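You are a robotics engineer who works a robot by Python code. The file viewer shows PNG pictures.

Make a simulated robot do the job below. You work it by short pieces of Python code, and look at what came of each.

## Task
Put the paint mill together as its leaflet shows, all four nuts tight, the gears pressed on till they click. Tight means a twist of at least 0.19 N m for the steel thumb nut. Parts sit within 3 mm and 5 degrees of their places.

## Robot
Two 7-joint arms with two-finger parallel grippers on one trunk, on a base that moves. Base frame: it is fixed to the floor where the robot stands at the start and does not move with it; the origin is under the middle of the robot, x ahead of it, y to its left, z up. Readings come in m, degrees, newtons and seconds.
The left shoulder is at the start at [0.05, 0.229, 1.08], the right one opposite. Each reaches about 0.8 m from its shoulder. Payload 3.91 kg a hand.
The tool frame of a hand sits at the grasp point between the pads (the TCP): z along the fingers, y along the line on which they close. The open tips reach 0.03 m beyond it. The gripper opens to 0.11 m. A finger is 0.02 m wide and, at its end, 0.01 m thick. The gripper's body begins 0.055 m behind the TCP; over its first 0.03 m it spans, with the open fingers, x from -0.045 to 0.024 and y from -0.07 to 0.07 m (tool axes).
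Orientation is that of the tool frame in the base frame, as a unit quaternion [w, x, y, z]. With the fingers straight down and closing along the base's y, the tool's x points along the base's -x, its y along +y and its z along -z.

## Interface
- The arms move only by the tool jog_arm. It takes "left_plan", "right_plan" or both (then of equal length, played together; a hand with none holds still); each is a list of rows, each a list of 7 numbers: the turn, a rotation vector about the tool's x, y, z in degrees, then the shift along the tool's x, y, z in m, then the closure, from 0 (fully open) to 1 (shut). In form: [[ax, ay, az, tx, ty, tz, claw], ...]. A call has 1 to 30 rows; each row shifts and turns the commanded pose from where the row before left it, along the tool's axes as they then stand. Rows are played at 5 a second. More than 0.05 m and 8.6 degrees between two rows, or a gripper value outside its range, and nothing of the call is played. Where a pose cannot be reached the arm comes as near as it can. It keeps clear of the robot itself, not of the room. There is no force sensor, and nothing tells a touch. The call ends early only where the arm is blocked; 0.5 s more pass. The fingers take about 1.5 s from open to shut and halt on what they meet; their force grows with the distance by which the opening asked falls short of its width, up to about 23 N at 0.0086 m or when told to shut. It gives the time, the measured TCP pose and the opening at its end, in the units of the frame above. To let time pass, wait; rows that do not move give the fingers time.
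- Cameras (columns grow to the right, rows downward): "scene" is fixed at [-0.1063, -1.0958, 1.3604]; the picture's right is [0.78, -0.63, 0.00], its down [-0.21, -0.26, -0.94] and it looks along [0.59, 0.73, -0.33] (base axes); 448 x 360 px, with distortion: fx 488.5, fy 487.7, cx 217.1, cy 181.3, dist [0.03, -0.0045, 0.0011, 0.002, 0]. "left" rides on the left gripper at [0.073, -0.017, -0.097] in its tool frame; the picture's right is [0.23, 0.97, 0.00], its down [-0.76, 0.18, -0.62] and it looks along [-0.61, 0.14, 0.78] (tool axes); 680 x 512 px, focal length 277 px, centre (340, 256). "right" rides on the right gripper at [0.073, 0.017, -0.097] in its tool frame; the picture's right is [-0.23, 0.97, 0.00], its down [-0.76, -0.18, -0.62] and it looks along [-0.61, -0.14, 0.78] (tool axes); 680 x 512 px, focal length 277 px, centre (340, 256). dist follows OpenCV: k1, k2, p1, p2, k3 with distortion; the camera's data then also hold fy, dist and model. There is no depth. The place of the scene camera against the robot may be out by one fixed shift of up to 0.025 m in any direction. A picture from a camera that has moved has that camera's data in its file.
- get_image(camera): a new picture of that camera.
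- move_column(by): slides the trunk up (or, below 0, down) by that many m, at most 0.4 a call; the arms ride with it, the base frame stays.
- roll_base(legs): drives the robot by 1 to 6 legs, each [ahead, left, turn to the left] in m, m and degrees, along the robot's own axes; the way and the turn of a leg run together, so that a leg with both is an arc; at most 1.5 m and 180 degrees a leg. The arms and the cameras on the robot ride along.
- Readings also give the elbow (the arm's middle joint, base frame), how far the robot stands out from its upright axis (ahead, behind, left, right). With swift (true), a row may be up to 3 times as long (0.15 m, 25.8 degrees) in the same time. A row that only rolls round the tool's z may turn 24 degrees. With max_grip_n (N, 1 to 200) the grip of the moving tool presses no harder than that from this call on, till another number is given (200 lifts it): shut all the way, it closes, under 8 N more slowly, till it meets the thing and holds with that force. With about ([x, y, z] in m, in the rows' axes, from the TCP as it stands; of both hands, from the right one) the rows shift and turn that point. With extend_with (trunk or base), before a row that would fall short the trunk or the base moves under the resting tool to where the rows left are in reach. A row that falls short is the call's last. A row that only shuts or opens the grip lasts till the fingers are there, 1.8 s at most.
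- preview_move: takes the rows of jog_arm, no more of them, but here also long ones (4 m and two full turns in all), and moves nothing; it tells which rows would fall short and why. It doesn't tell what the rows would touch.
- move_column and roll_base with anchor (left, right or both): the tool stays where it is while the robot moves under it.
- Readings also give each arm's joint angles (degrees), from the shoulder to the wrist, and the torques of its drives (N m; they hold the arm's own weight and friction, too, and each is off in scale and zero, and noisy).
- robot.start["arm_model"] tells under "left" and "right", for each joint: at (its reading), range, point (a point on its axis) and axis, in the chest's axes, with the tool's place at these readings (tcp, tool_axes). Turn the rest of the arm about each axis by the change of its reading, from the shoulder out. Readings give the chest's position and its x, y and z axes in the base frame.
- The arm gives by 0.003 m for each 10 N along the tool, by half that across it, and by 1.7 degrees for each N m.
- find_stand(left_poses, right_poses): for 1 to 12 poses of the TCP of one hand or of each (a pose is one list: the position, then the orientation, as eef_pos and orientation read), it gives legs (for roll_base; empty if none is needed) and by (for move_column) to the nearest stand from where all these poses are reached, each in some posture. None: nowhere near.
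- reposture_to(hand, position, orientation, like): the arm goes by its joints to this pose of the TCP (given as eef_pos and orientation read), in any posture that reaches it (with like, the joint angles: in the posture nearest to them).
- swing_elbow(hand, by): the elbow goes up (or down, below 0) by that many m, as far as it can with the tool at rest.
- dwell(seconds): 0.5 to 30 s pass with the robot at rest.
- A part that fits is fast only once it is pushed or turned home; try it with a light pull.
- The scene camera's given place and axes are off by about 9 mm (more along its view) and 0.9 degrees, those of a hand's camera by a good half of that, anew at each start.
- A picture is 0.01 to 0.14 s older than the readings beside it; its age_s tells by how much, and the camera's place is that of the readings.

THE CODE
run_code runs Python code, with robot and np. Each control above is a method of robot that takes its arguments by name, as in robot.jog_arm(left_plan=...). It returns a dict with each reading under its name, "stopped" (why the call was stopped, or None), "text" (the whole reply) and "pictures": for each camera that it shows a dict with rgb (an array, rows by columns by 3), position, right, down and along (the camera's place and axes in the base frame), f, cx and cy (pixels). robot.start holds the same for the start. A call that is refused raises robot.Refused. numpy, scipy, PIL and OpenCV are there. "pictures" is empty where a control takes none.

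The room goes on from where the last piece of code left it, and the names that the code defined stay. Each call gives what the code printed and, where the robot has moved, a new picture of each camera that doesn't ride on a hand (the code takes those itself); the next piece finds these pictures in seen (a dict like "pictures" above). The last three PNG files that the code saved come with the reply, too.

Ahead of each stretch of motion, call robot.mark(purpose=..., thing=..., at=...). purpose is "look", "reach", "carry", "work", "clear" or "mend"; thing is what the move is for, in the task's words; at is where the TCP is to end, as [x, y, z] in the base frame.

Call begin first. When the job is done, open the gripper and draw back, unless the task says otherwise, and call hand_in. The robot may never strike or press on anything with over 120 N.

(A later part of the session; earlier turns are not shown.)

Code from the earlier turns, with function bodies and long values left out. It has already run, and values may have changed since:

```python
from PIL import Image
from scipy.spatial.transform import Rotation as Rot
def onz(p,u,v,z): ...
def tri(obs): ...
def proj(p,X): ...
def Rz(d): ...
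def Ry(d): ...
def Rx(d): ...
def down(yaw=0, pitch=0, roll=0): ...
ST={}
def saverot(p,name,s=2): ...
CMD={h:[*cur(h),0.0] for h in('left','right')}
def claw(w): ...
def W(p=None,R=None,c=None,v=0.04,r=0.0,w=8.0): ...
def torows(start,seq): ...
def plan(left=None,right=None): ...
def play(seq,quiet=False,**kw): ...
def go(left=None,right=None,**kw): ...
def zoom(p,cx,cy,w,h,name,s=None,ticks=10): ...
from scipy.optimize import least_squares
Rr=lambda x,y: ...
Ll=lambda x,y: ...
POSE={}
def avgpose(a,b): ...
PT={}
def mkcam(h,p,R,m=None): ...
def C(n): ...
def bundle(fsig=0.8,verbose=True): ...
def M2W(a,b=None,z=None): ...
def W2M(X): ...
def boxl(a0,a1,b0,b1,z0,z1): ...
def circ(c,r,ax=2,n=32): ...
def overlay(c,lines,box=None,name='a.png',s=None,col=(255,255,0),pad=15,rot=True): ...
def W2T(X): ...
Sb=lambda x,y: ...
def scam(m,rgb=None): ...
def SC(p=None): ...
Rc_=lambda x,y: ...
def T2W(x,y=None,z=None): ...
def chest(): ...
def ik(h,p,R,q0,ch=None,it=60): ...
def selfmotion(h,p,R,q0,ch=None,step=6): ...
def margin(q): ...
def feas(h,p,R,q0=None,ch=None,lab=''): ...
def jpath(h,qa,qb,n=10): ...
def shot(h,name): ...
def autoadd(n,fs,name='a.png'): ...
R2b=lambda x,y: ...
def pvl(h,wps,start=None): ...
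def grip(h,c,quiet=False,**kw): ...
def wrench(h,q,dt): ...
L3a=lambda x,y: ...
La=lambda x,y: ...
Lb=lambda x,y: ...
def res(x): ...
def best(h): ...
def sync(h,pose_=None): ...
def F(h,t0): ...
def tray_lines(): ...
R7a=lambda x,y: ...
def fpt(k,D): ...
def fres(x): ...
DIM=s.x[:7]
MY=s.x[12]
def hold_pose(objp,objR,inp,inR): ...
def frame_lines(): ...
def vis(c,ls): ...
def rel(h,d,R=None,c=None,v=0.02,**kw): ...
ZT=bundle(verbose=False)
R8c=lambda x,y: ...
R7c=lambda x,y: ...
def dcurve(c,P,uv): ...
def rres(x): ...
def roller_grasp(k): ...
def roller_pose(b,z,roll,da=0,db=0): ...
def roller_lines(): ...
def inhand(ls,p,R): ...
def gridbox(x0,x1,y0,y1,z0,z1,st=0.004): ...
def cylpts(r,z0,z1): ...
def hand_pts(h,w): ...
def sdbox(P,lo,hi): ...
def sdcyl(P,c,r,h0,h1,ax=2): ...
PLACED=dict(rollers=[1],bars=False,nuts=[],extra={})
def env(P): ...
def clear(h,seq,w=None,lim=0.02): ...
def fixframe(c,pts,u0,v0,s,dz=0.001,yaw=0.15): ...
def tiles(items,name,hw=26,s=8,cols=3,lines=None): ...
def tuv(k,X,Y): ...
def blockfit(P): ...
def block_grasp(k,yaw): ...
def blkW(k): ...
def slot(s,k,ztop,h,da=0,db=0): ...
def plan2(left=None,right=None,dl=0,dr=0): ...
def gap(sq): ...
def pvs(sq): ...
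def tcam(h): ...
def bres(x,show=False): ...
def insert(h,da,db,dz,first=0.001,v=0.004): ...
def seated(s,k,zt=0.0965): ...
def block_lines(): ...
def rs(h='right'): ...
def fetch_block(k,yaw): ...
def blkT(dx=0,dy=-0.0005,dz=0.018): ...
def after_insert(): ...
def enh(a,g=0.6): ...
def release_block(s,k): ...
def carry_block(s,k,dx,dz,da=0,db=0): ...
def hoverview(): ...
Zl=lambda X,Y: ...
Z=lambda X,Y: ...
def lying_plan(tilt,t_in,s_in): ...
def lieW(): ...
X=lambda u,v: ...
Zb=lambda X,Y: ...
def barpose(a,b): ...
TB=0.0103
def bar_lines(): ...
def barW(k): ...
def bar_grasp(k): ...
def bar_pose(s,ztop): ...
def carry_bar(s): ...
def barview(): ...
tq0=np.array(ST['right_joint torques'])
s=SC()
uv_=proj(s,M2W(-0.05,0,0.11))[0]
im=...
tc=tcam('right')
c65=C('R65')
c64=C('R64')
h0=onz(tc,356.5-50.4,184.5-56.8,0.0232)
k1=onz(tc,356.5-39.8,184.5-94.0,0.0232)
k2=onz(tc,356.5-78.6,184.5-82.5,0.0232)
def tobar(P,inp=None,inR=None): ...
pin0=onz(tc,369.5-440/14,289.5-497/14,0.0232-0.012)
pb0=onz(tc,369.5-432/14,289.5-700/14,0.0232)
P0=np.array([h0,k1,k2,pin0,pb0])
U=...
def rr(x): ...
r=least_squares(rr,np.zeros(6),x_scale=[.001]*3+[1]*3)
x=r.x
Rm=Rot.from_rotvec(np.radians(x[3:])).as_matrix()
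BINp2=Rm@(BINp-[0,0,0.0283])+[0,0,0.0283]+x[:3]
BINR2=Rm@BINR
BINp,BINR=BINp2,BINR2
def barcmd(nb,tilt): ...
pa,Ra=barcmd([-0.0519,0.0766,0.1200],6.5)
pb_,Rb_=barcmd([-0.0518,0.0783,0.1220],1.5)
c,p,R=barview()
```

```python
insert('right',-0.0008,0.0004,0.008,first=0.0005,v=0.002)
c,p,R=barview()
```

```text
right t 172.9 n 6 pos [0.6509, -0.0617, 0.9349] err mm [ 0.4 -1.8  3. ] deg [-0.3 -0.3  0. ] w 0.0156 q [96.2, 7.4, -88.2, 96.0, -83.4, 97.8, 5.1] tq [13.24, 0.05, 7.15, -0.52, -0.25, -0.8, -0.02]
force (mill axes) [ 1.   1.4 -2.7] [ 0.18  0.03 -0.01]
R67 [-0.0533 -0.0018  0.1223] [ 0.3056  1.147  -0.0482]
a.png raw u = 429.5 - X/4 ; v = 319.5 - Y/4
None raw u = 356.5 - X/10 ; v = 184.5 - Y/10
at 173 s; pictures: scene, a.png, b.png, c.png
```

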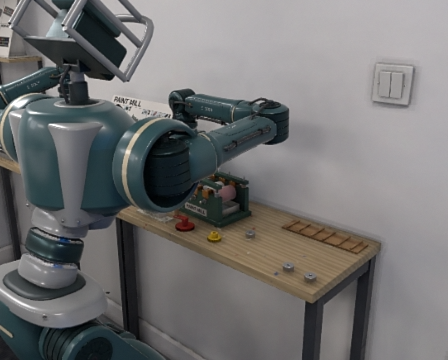

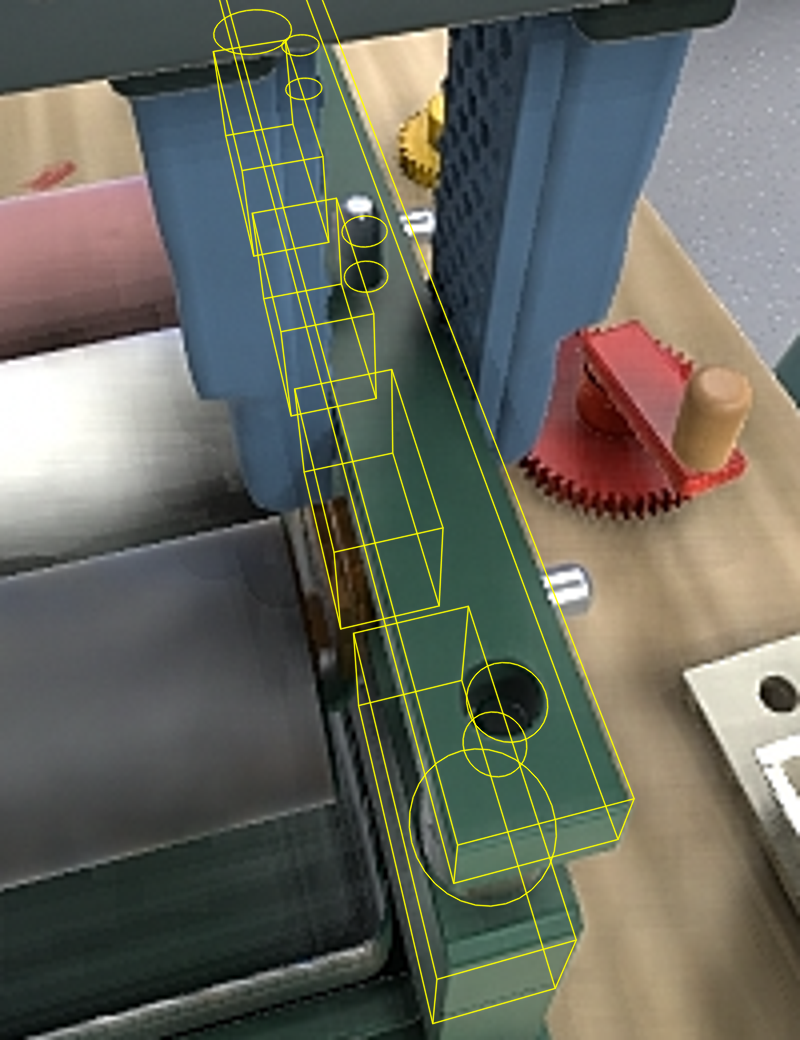

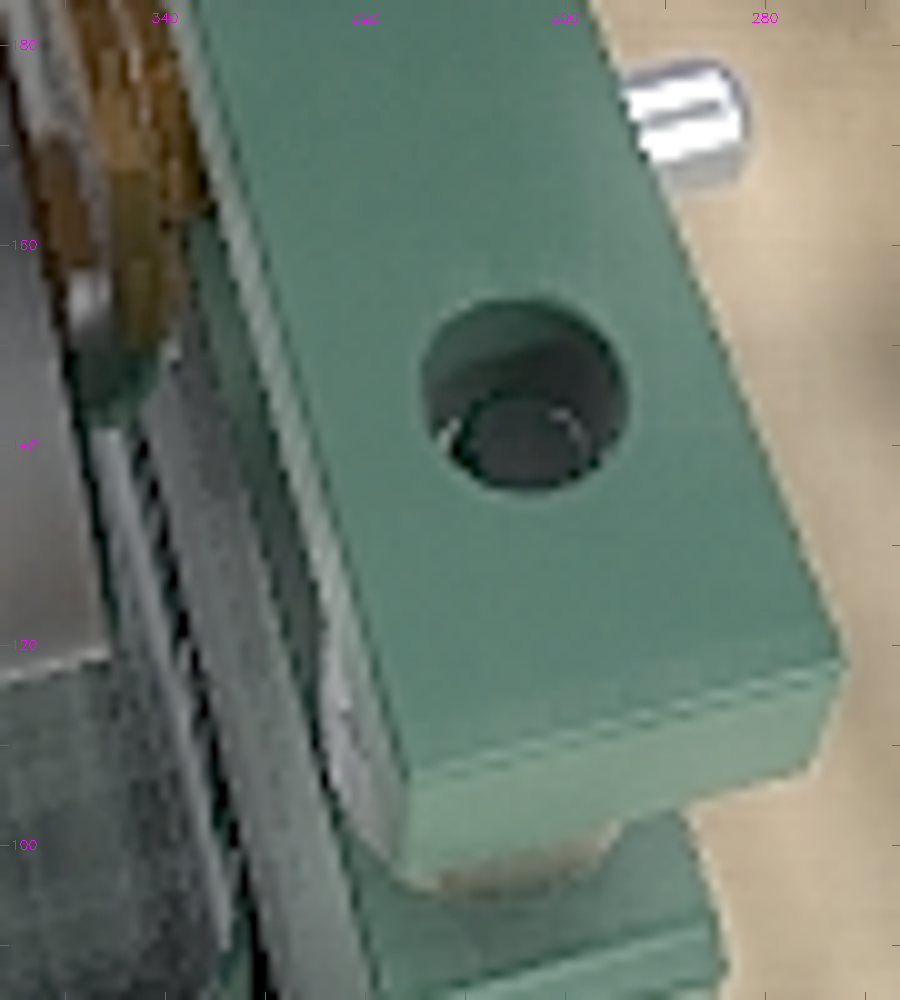

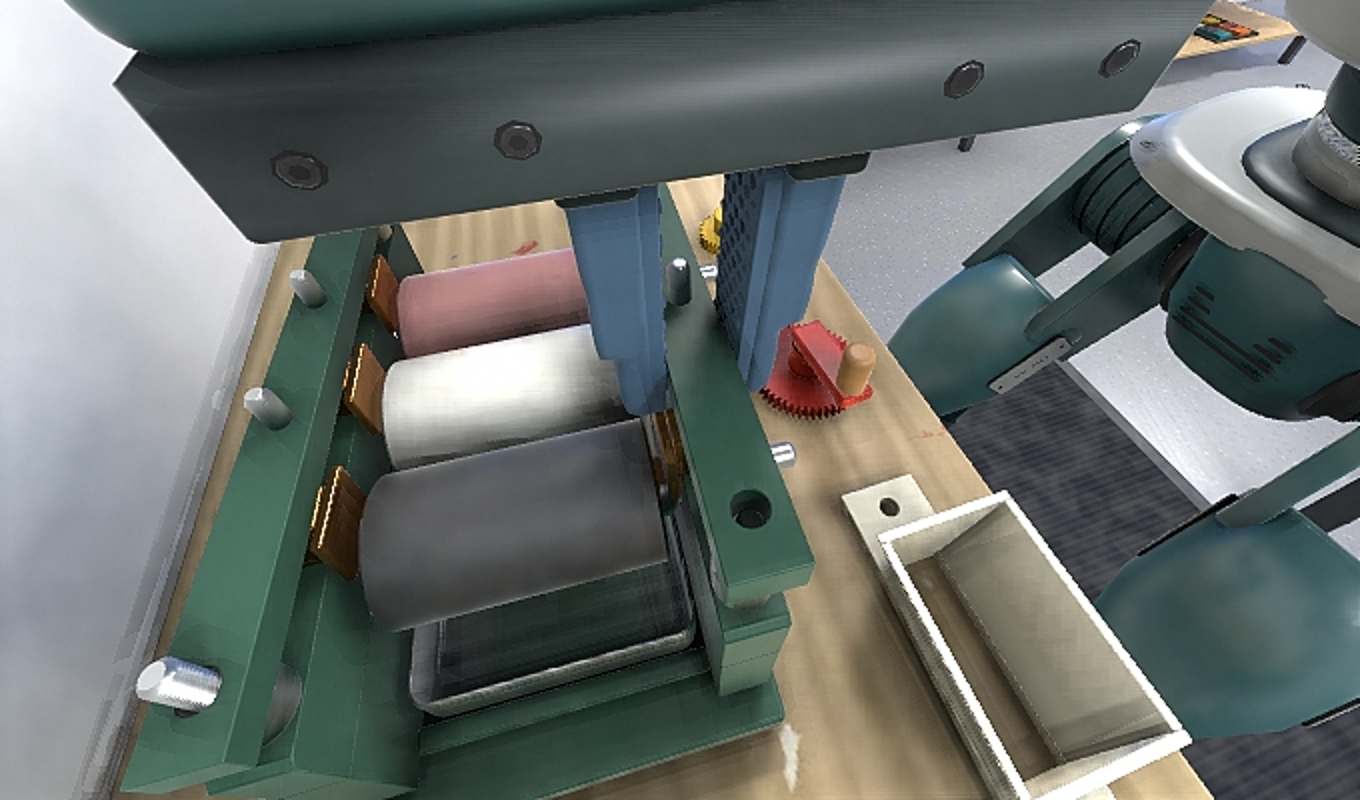

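```python
robot.mark(purpose='carry',thing='bar',at=(CMD['right'][0]+[0,0,-0.0095]).tolist())
Rn=Rz(MY)@Rx(-0.8)@Rz(-MY)@CMD['right'][1]
go(right=[W(CMD['right'][0]+[0,0.0003,-0.0095],Rn,v=0.004)])
print(F('right',tq0))
robot.mark(purpose='clear',thing='bar',at=(CMD['right'][0]).tolist())
grip('right',claw(0.030))
c,p,R=rs();print(c['name'])
def barM(s): return [M2W(l@Rz(-90).T+[s*DIM[0],0,0.0965+TB]) for l in bar_lines()]
overlay(c,vis(c,barM(-1)+barM(1)),(230,60,630,340),'a.png',3);saverot(c,'c.png')
```

```text
right t 174.1 n 4 pos [0.6507, -0.0607, 0.9254] err mm [ 0.2 -1.1  3. ] deg [-0.2 -0.1 -0. ] w 0.0156 q [95.6, 6.9, -89.0, 95.5, -83.9, 97.5, 5.0] tq [13.46, -1.13, 6.85, -1.34, -0.57, -1.07, -0.06]
(array([ 2.8428,  8.8707, -4.4804]), array([-0.5955,  0.2798,  0.0094]))
right t 174.8 n 1 pos [0.6504, -0.0593, 0.924] err mm [-0.1  0.3  1.6] deg [ 0.1 -0.1 -0. ] w 0.0298 q [95.4, 6.8, -89.1, 95.5, -84.2, 97.2, 5.2] tq [12.82, 1.0, 6.08, 0.07, -0.12, -0.01, -0.02]
R68
a.png raw u = 629.5 - X/3 ; v = 339.5 - Y/3
at 175 s; pictures: scene, a.png, c.png
```

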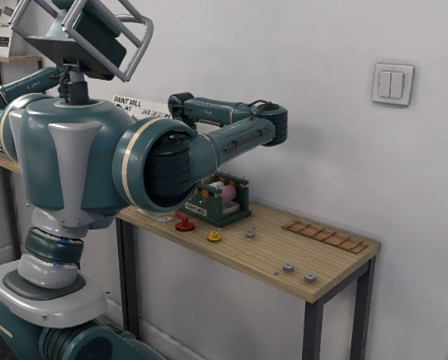

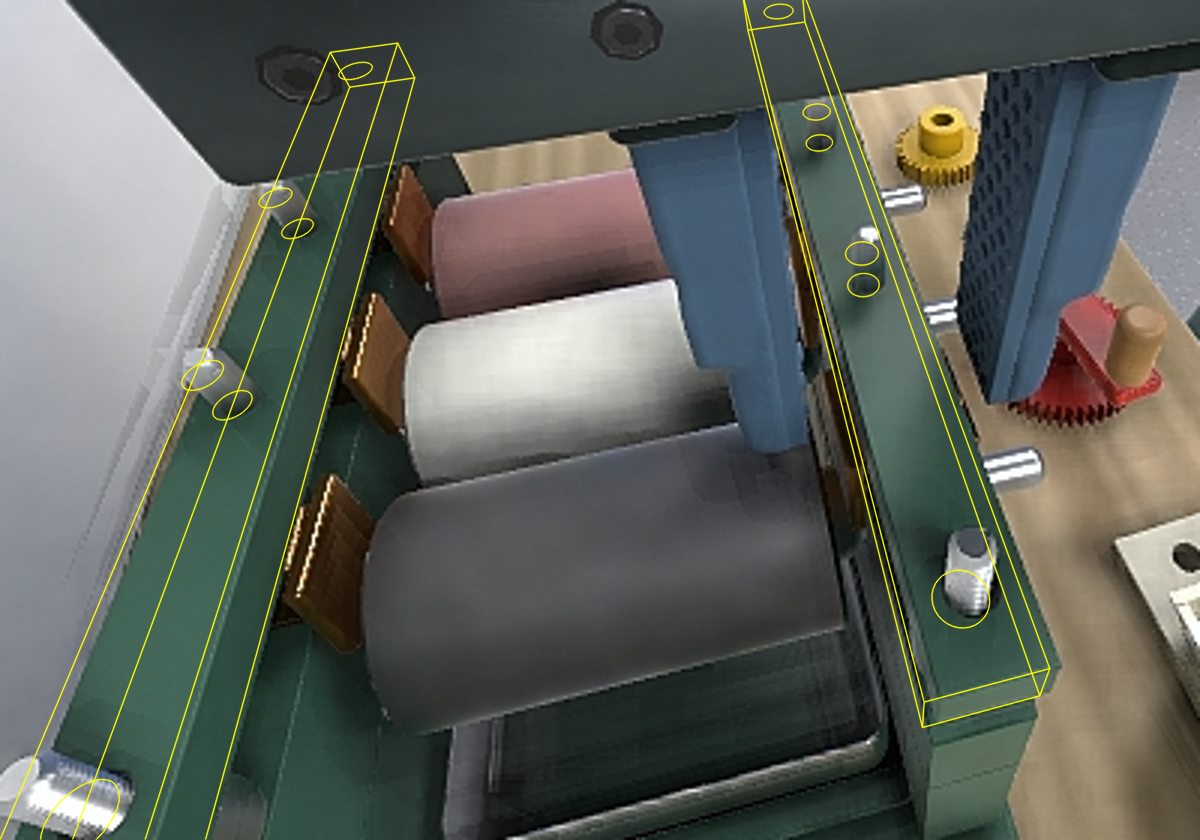

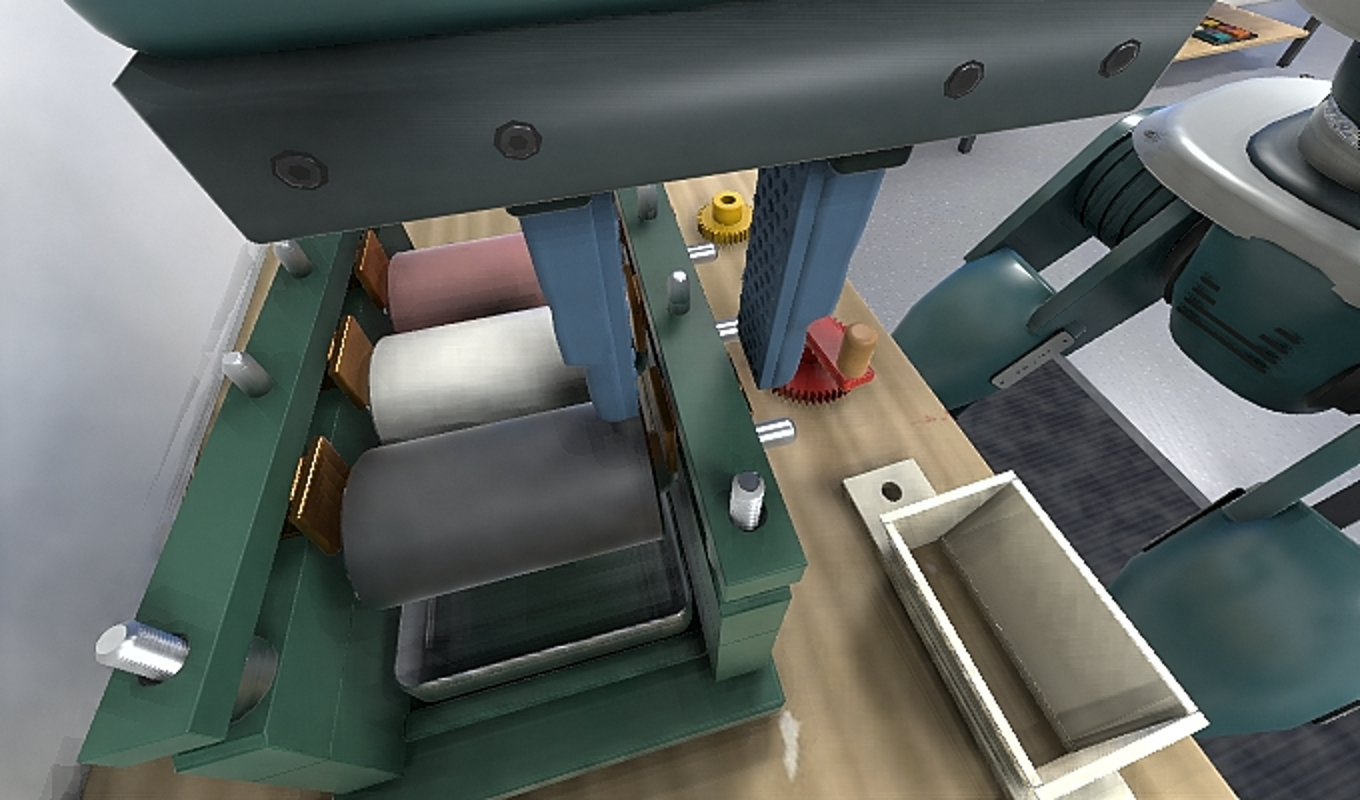

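```python
PLACED['bars']=True
def stud(s,t,z=0.1192): return M2W(s*DIM[0],t*DIM[1],z)
for nm,(s,t) in dict(FR=(-1,-1),RR=(1,-1),FL=(-1,1),RL=(1,1)).items():
    P=stud(s,t,0.14);print(nm,P,W2T(P))
    for y1 in(60,40,25):
        r=robot.preview_move(right_plan=torows(CMD['right'],[(P+[0,0,0.05],down(-60),0.7),(P,down(0),0.7),(P,down(y1),0.7)]))
        print('  ',y1,r['text'][:300])
        if 'every row' in r['text']:break
for i in range(5):
    r=robot.get_image(camera='scene');print(r.get('right_joint torques'))
```

```text
FR [ 0.6591 -0.1732  0.9369] [ 0.6281 -0.2643  0.9369]
   60 every row is in reach
RR [ 0.7624 -0.1655  0.9369] [ 0.7315 -0.2713  0.9369]
   60 every row is in reach
FL [ 0.6475 -0.0173  0.9369] [ 0.6387 -0.1083  0.9369]
   60 every row is in reach
RL [ 0.7508 -0.0096  0.9369] [ 0.742  -0.1153  0.9369]
   60 every row is in reach
None
None
None
None
None
at 175 s; pictures: scene
```

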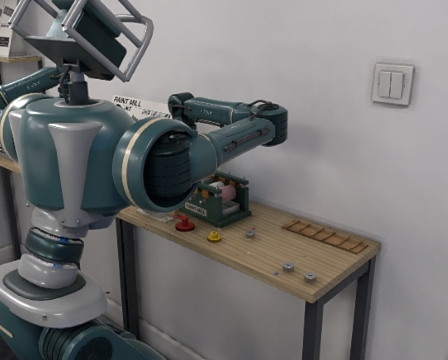

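```python
print({k:v for k,v in PT.items() if k.startswith('nut')})
for nm,(s,t) in dict(FR=(-1,-1),RR=(1,-1),FL=(-1,1),RL=(1,1)).items():
    q,e=ik('right',stud(s,t,0.14),down(-60),ST['right_joint angles']);print(nm,q.round(),e)
nb=PT['nutB'].copy();g=np.array([nb[0],nb[1],ZT+0.0325])
p0=CMD['right'][0].copy()
wp=[W(p0+[0,0,0.05],v=0.025,r=0.02),W([0.672,-0.22,0.985],down(-30),claw(0.042),r=0.04),W([g[0],g[1],0.945],down(5),r=0.025),W(g+[0,0,0.035],v=0.02)]
sq=plan(right=wp);clear('right',sq['right'],lim=0.03);clear('right',[(g,down(5),claw(0.042))],lim=0.03);pvs(sq)
```

```text
{'nutA': array([0.5363, 0.1798, 0.8106]), 'nutB': array([ 0.682 , -0.2808,  0.8113]), 'nutC': array([ 0.6313, -0.4591,  0.8106]), 'nutD': array([ 0.6342, -0.5196,  0.8108])}
FR [ 94.  32. -85. 116. -84.  95. -25.] 5.097637216733337e-06
RR [ 94.  28. -86.  93. -86.  95. -44.] 1.651480080335736e-07
FL [ 94.   3. -86.  91. -86.  94. -21.] 1.078060739397795e-07
RL [ 94.  -1. -87.  67. -87.  95. -42.] 1.5866277738279204e-07
right 19 {'finger/frame': (0.0221, 0), 'finger/roller': (0.018, 0), 'finger/bar': (0.0068, 0), 'finger/blocks': (0.0106, 0)}
right 1 {'finger/table': (0.0025, 0)}
every row is in reach
at 175 s; pictures: scene
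```

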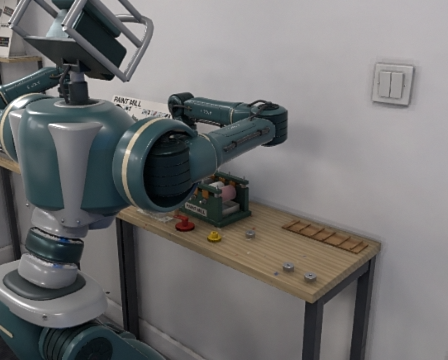

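```python
robot.mark(purpose='reach',thing='steel thumb nut',at=g.tolist())
play(sq)
c,p,R=rs();print(c['name'])
u_=proj(c,nb)[0];print(u_)
Image.fromarray(enh(zoom(c,u_[0],u_[1],90,80,None,12),0.7)).save('b.png');saverot(c,'c.png')
```

```text
right t 179.0 n 19 pos [0.6807, -0.2808, 0.8667] err mm [-1.3  0.   2.2] deg [-0.2 -0.1 -0.3] w 0.0415 q [80.6, 52.7, -84.1, 122.8, -95.8, 91.9, -104.6] tq [10.42, 1.29, 5.56, 1.09, -0.09, -0.1, 0.0]
R69
[333.8308 194.8196]
None raw u = 377.5 - X/12 ; v = 233.5 - Y/12
at 179 s; pictures: scene, b.png, c.png
```

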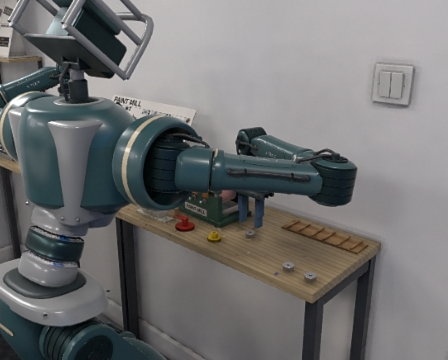

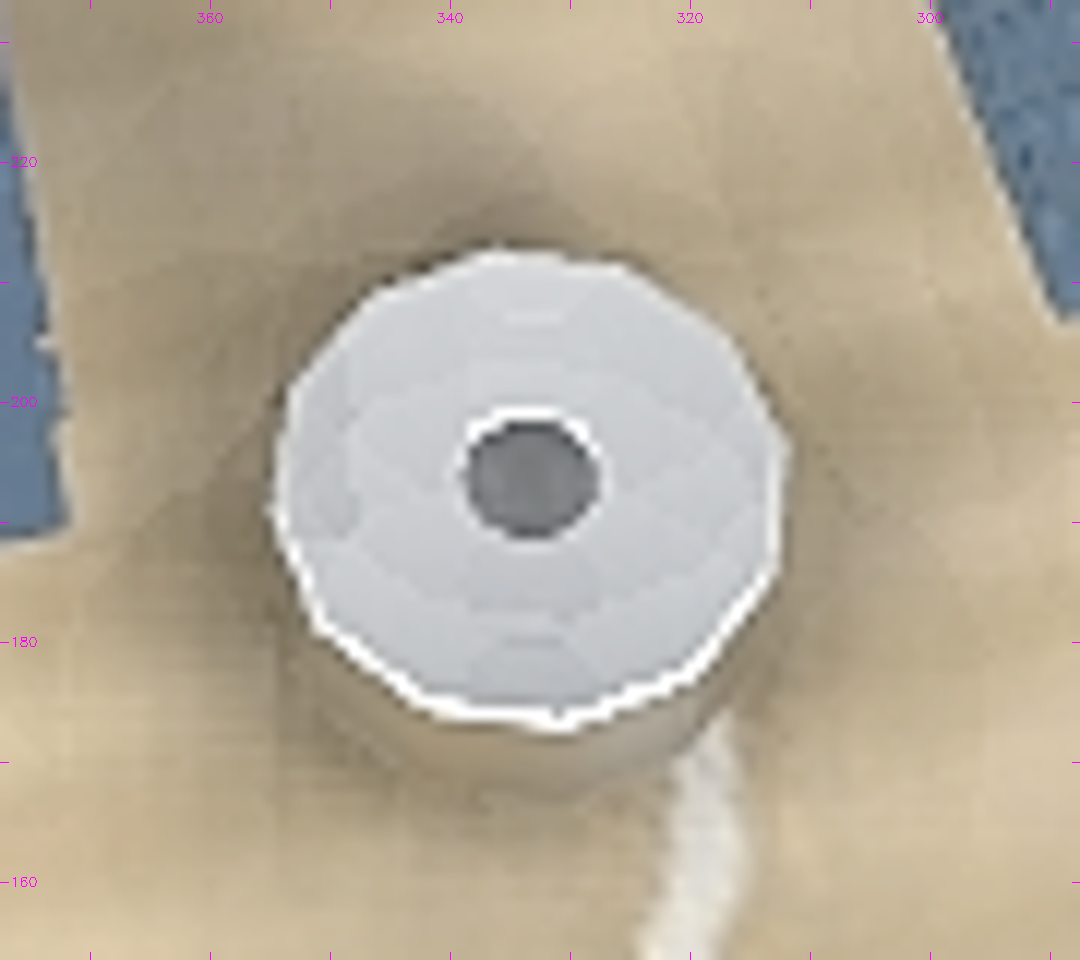

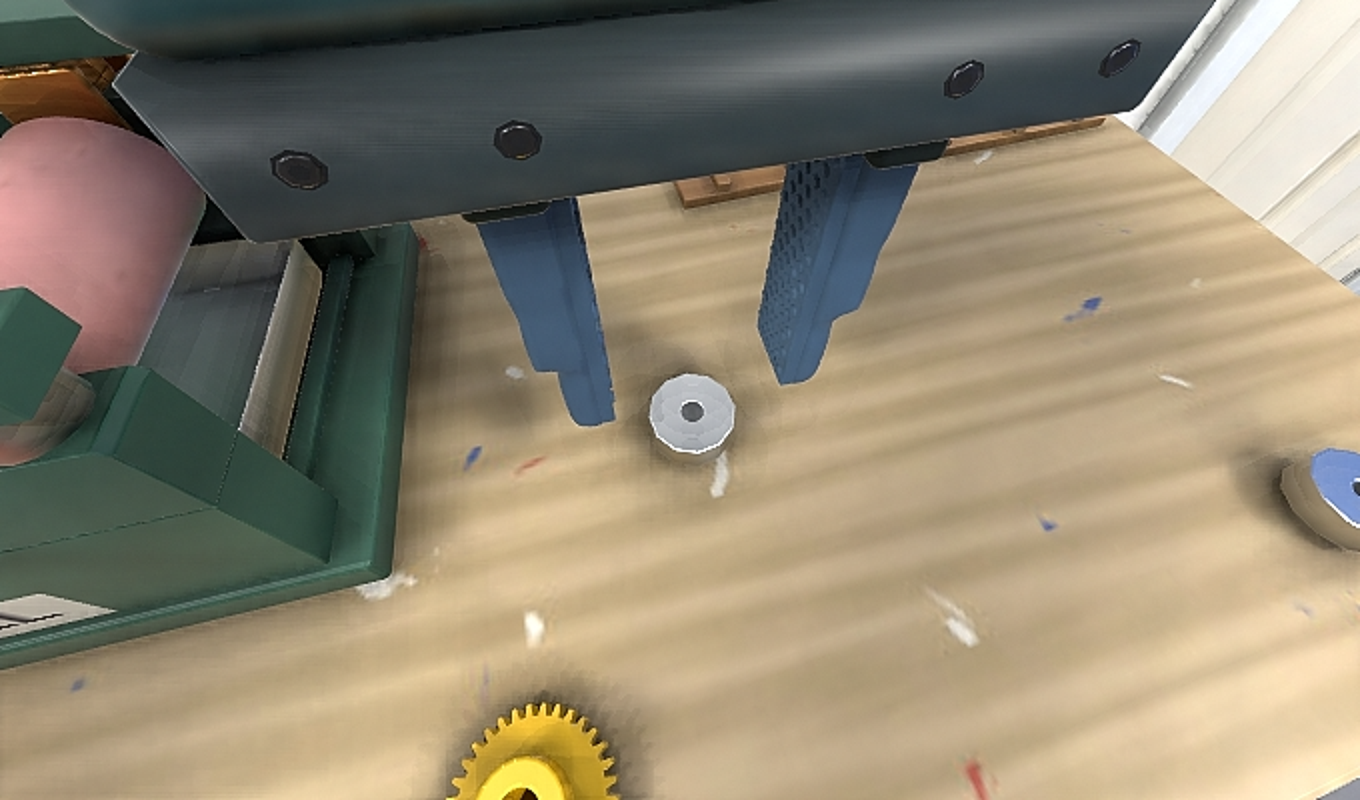

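```python
V=[(497,248),(622,268),(727,338),(789,447),(778,570),(695,675),(565,728),(425,708),(318,628),(272,510),(292,390),(375,295)]
def nutfit(c,V,u0,v0,s,z):
    P=np.array([onz(c,u0-X/s,v0-Y/s,z) for X,Y in V])
    r=least_squares(lambda x:np.linalg.norm(P[:,:2]-x[:2],axis=1)-x[2],[*P[:,:2].mean(0),0.014]).x
    an=np.degrees(np.arctan2(P[:,1]-r[1],P[:,0]-r[0]));ph=np.degrees(np.angle(np.exp(1j*np.radians(an*12)).mean()))/12
    print('centre',r[:2],'R',r[2].round(4),'vertex phase',ph.round(1),(((an-ph+15)%30)-15).round(0));return r,ph
r_,ph=nutfit(c,V,377.5,233.5,12,0.8108)
hc=onz(c,377.5-532/12,233.5-477/12,0.8108);print(hc,np.linalg.norm(onz(c,377.5-462/12,233.5-477/12,0.8108)-onz(c,377.5-602/12,233.5-477/12,0.8108)))
vt=onz(c,377.5-565/12,233.5-728/12,0.8108)
for h_ in(0.010,0.012,0.014): print(h_,([377.5,233.5]-proj(c,vt-[0,0,h_])[0])*12)
print(p,R.T@(hc-p))
```

```text
centre [ 0.6815 -0.2811] R 0.0131 vertex phase -1.1 [-1.  0.  0.  0.  1. -0. -1. -1.  0.  1.  1.  0.]
[ 0.6815 -0.2811  0.8108] 0.0070200785841455626
0.01 [559.217  807.1293]
0.012 [558.1247 822.0756]
0.014 [557.0525 836.7475]
[ 0.6806 -0.2801  0.867 ] [-0.0007 -0.0009  0.0562]
at 179 s; pictures: none, as the robot has not moved
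```

```python
Image.fromarray(enh(zoom(c,30,150,60,80,None,12),0.7)).save('a.png')
s=SC();u_=proj(s,PT['nutC'])[0]
im=Image.fromarray(s['rgb']).crop((int(u_[0]-50),int(u_[1]-45),int(u_[0]+35),int(u_[1]+25))).resize((85*14,70*14),Image.BICUBIC);im.save('b.png')
c62=C('R62');Image.fromarray(enh(zoom(c62,310,275,60,60,None,14),0.7)).save('c.png')
```

```text
None raw u = 59.5 - X/12 ; v = 189.5 - Y/12
None raw u = 339.5 - X/14 ; v = 304.5 - Y/14
at 179 s; pictures: a.png, b.png, c.png
```

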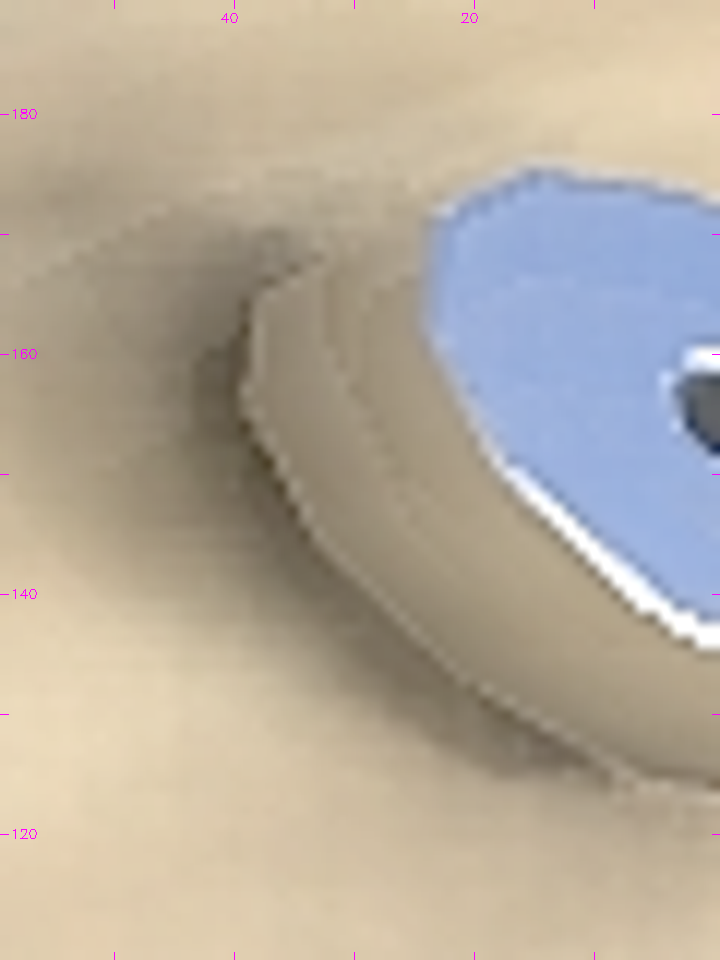

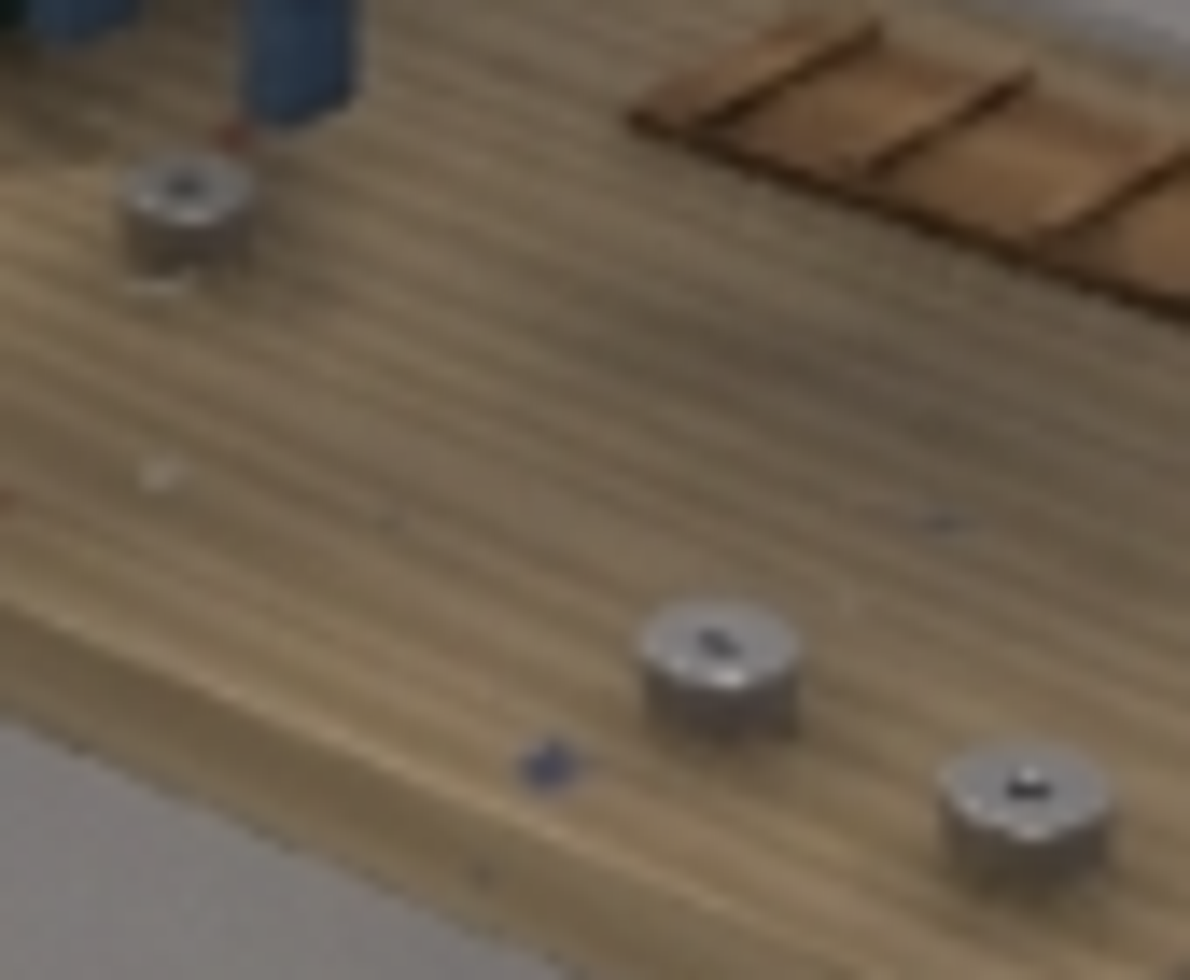

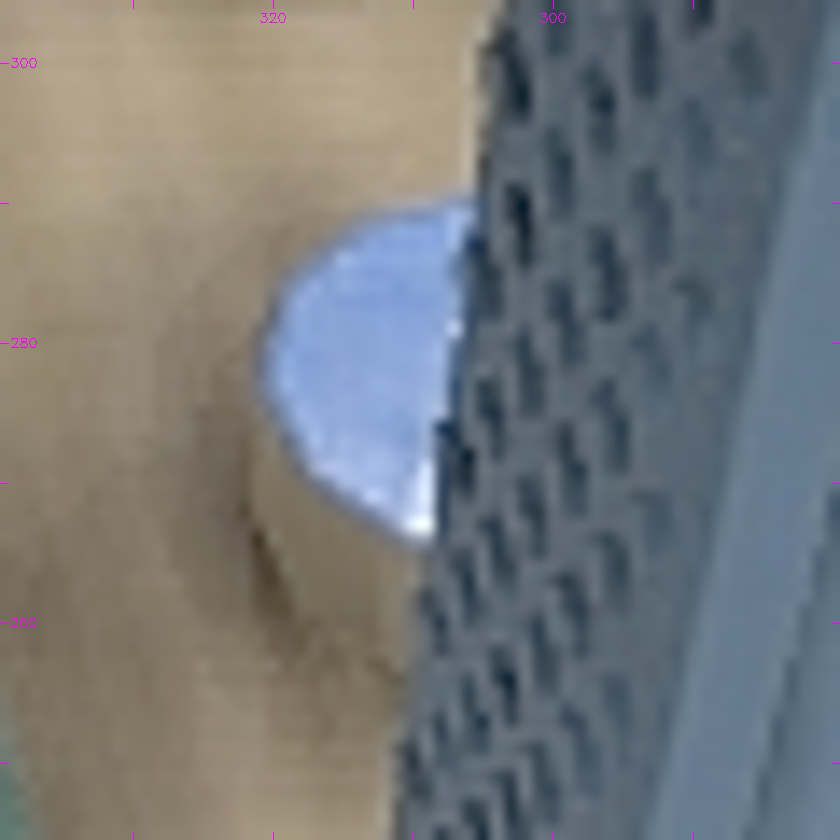

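```python
t_=onz(c,59.5-425/12,189.5-320/12,0.8108)
for h_ in(0.009,0.011,0.013): print(h_,([59.5,189.5]-proj(c,t_-[0,0,h_])[0])*12)
g=np.array([CMD['right'][0][0]+0.0007,CMD['right'][0][1]-0.0008,ZT+0.0315])
robot.mark(purpose='reach',thing='steel thumb nut',at=g.tolist())
go(right=[W(g+[0,0,0.012],down(13.9),claw(0.036),v=0.012,r=0.005),W(g,v=0.008)])
grip('right',1.0)
c,p,R=rs();print(c['name'])
Image.fromarray(enh(zoom(c,328,222,90,80,None,12),0.7)).save('b.png');saverot(c,'c.png')
```

```text
0.009 [261.385  387.7194]
0.011 [226.9215 401.9837]
0.013 [193.1051 415.9801]
right t 180.3 n 5 pos [0.6831, -0.2813, 0.8306] err mm [0.4 0.3 2.1] deg [ 0.2 -0.3 -0.2] w 0.0355 q [76.6, 52.6, -86.9, 121.6, -101.1, 87.8, -114.3] tq [10.56, 1.13, 5.26, 1.24, 0.0, -0.1, -0.06]
right t 181.1 n 1 pos [0.6827, -0.2818, 0.8306] err mm [-0.  -0.2  2.1] deg [ 0.2 -0.3 -0.2] w 0.0235 q [76.6, 52.7, -86.9, 121.7, -101.1, 87.8, -114.3] tq [10.74, 0.72, 5.53, 1.07, -0.09, -0.09, -0.04]
R70
None raw u = 372.5 - X/12 ; v = 261.5 - Y/12
at 181 s; pictures: scene, b.png, c.png
```

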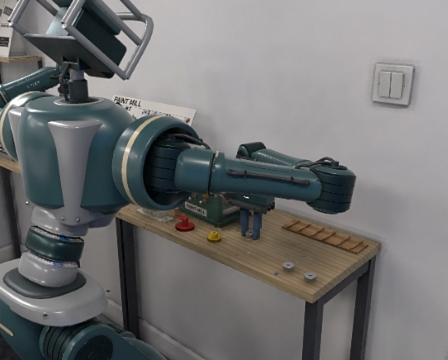

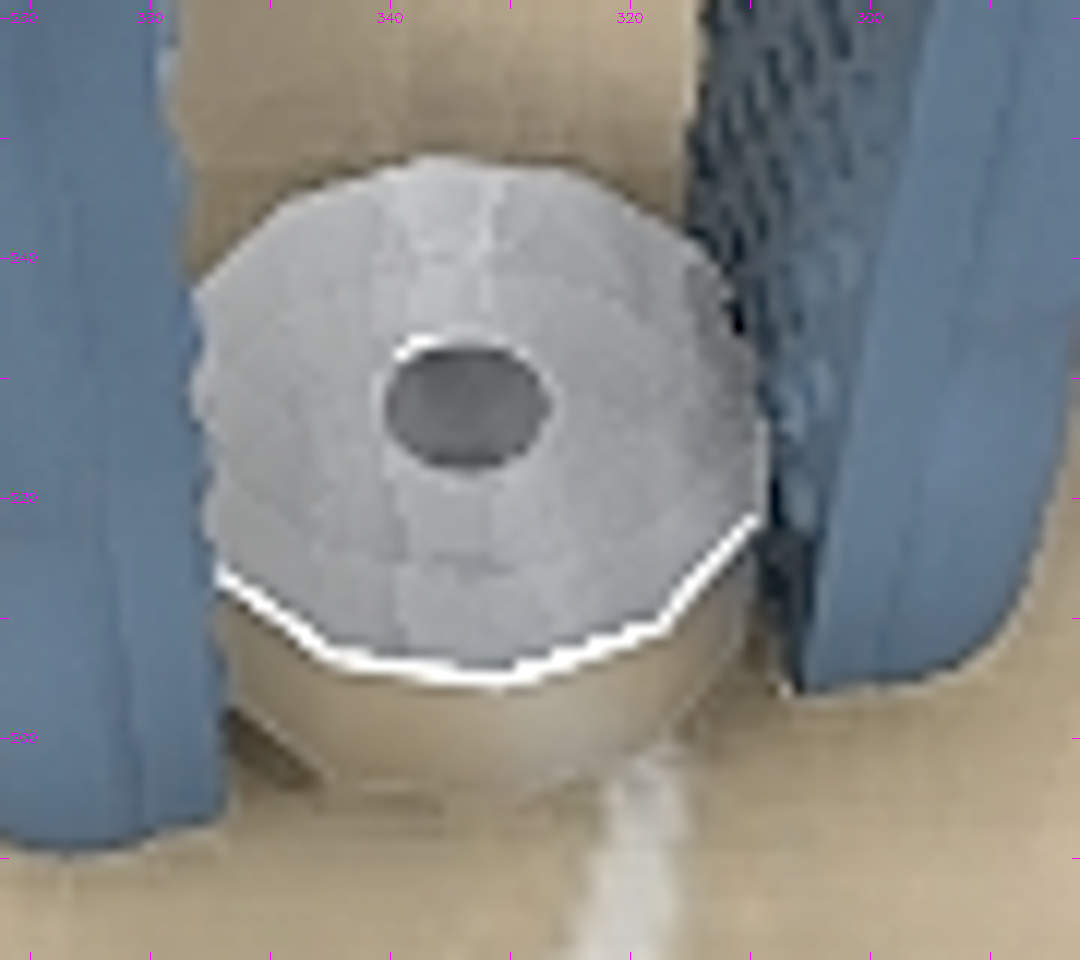

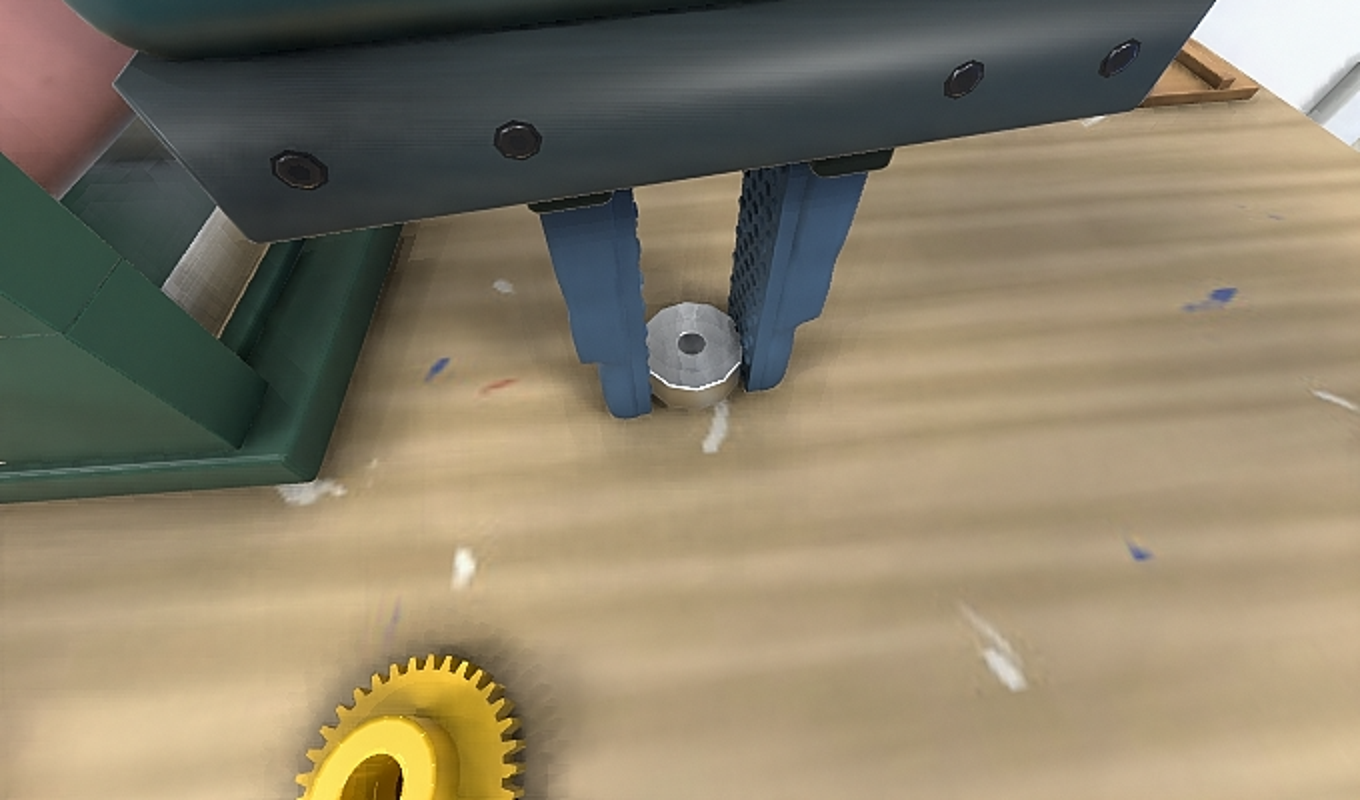

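```python
tc=tcam('right')
V=[(430,157),(575,172),(690,235),(760,520),(665,630),(505,680),(330,657),(218,577),(285,207)]
for z in(0.0198,0.021,0.0225):
    r_,ph=nutfit(tc,V,372.5,261.5,12,z);print(z,onz(tc,372.5-467/12,261.5-403/12,z))
vt=onz(tc,372.5-505/12,261.5-680/12,0.021)
for h_ in(0.008,0.009,0.010): print(h_,([372.5,261.5]-proj(tc,vt+[0,0,h_])[0])*12)
X,e=tri([(C('R69'),377.5-532/12,233.5-477/12),(c,372.5-467/12,261.5-403/12)]);print(X,e)
```

```text
centre [-0.0015 -0.0003] R 0.013 vertex phase 6.0 [ 0. -1. -5.  2.  1.  2.  3. -2. -1.]
0.0198 [-0.0016 -0.0002  0.0198]
centre [-0.0022 -0.0005] R 0.0132 vertex phase 6.0 [ 0. -1. -5.  2.  1.  2.  3. -2. -1.]
0.021 [-0.0023 -0.0004  0.021 ]
centre [-0.0032 -0.0007] R 0.0133 vertex phase 6.0 [ 0. -1. -5.  2.  1.  2.  3. -2. -1.]
0.0225 [-0.0033 -0.0007  0.0225]
0.008 [499.9056 772.9515]
0.009 [499.3009 783.9845]
0.01 [498.703  794.8946]
[ 0.6775 -0.2807  0.8196] [0.0005, 0.0005]
at 181 s; pictures: none, as the robot has not moved
```

```python
NIN={'right':np.array([-0.0016,-0.0002,0.0198])}
def nutpose(h,s,t,ztop,yaw):
    R=down(yaw);return stud(s,t,ztop)-R@NIN[h],R
def nut_lines(ph=0):
    a=np.radians(ph+30*np.arange(13));P=np.stack([0.013*np.cos(a),0.013*np.sin(a),0*a],1)
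    return [P,P+[0,0,0.010],circ([0,0,0],0.0033)]
def nutview(h='right',zz=12):
    c,p,R=rs(h);print(c['name'],'nut top (mill)',W2M(p+R@NIN[h]).round(4))
    L_=vis(c,[M2W(l) for l in frame_lines()]+barM(-1)+barM(1)+[(l+NIN[h])@R.T+p for l in nut_lines()])
    overlay(c,L_,(240,100,440,300),'a.png',5)
    Image.fromarray(enh(zoom(c,335 if h=='right' else 345,190,120,110,None,9),0.7)).save('b.png');saverot(c,'c.png')
    return c,p,R
pa,Ra=nutpose('right',-1,-1,0.1192+0.010+0.036,25)
robot.mark(purpose='carry',thing='steel thumb nut',at=nutpose('right',-1,-1,0.125,25)[0].tolist())
p0=CMD['right'][0].copy()
go(right=[W(p0+[0,0,0.05],v=0.02)],quiet=True);print(ST['right_gripper_width'])
if ST['right_gripper_width']>0.018:
    sq=plan(right=[W([p0[0],p0[1],pa[2]+0.004],r=0.03,v=0.035),W(pa-[0,0,0.002],Ra,v=0.025)]);clear('right',sq['right'],0.024)
    if pvs(sq): play(sq)
c,p,R=nutview()
```

```text
0.0235
right 9 {}
every row is in reach
right t 184.5 n 9 pos [0.6569, -0.1737, 0.9807] err mm [-0.7 -0.   0.8] deg [-0.1  0.1 -0. ] w 0.0 q [95.0, 30.9, -77.8, 114.6, -79.7, 101.5, -109.3] tq [11.68, 0.13, 5.59, -0.37, -0.12, -0.14, 0.0]
R71 nut top (mill) [-0.053  -0.0784  0.1647]
a.png raw u = 439.5 - X/5 ; v = 299.5 - Y/5
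None raw u = 394.5 - X/9 ; v = 244.5 - Y/9
at 185 s; pictures: scene, a.png, b.png, c.png
```

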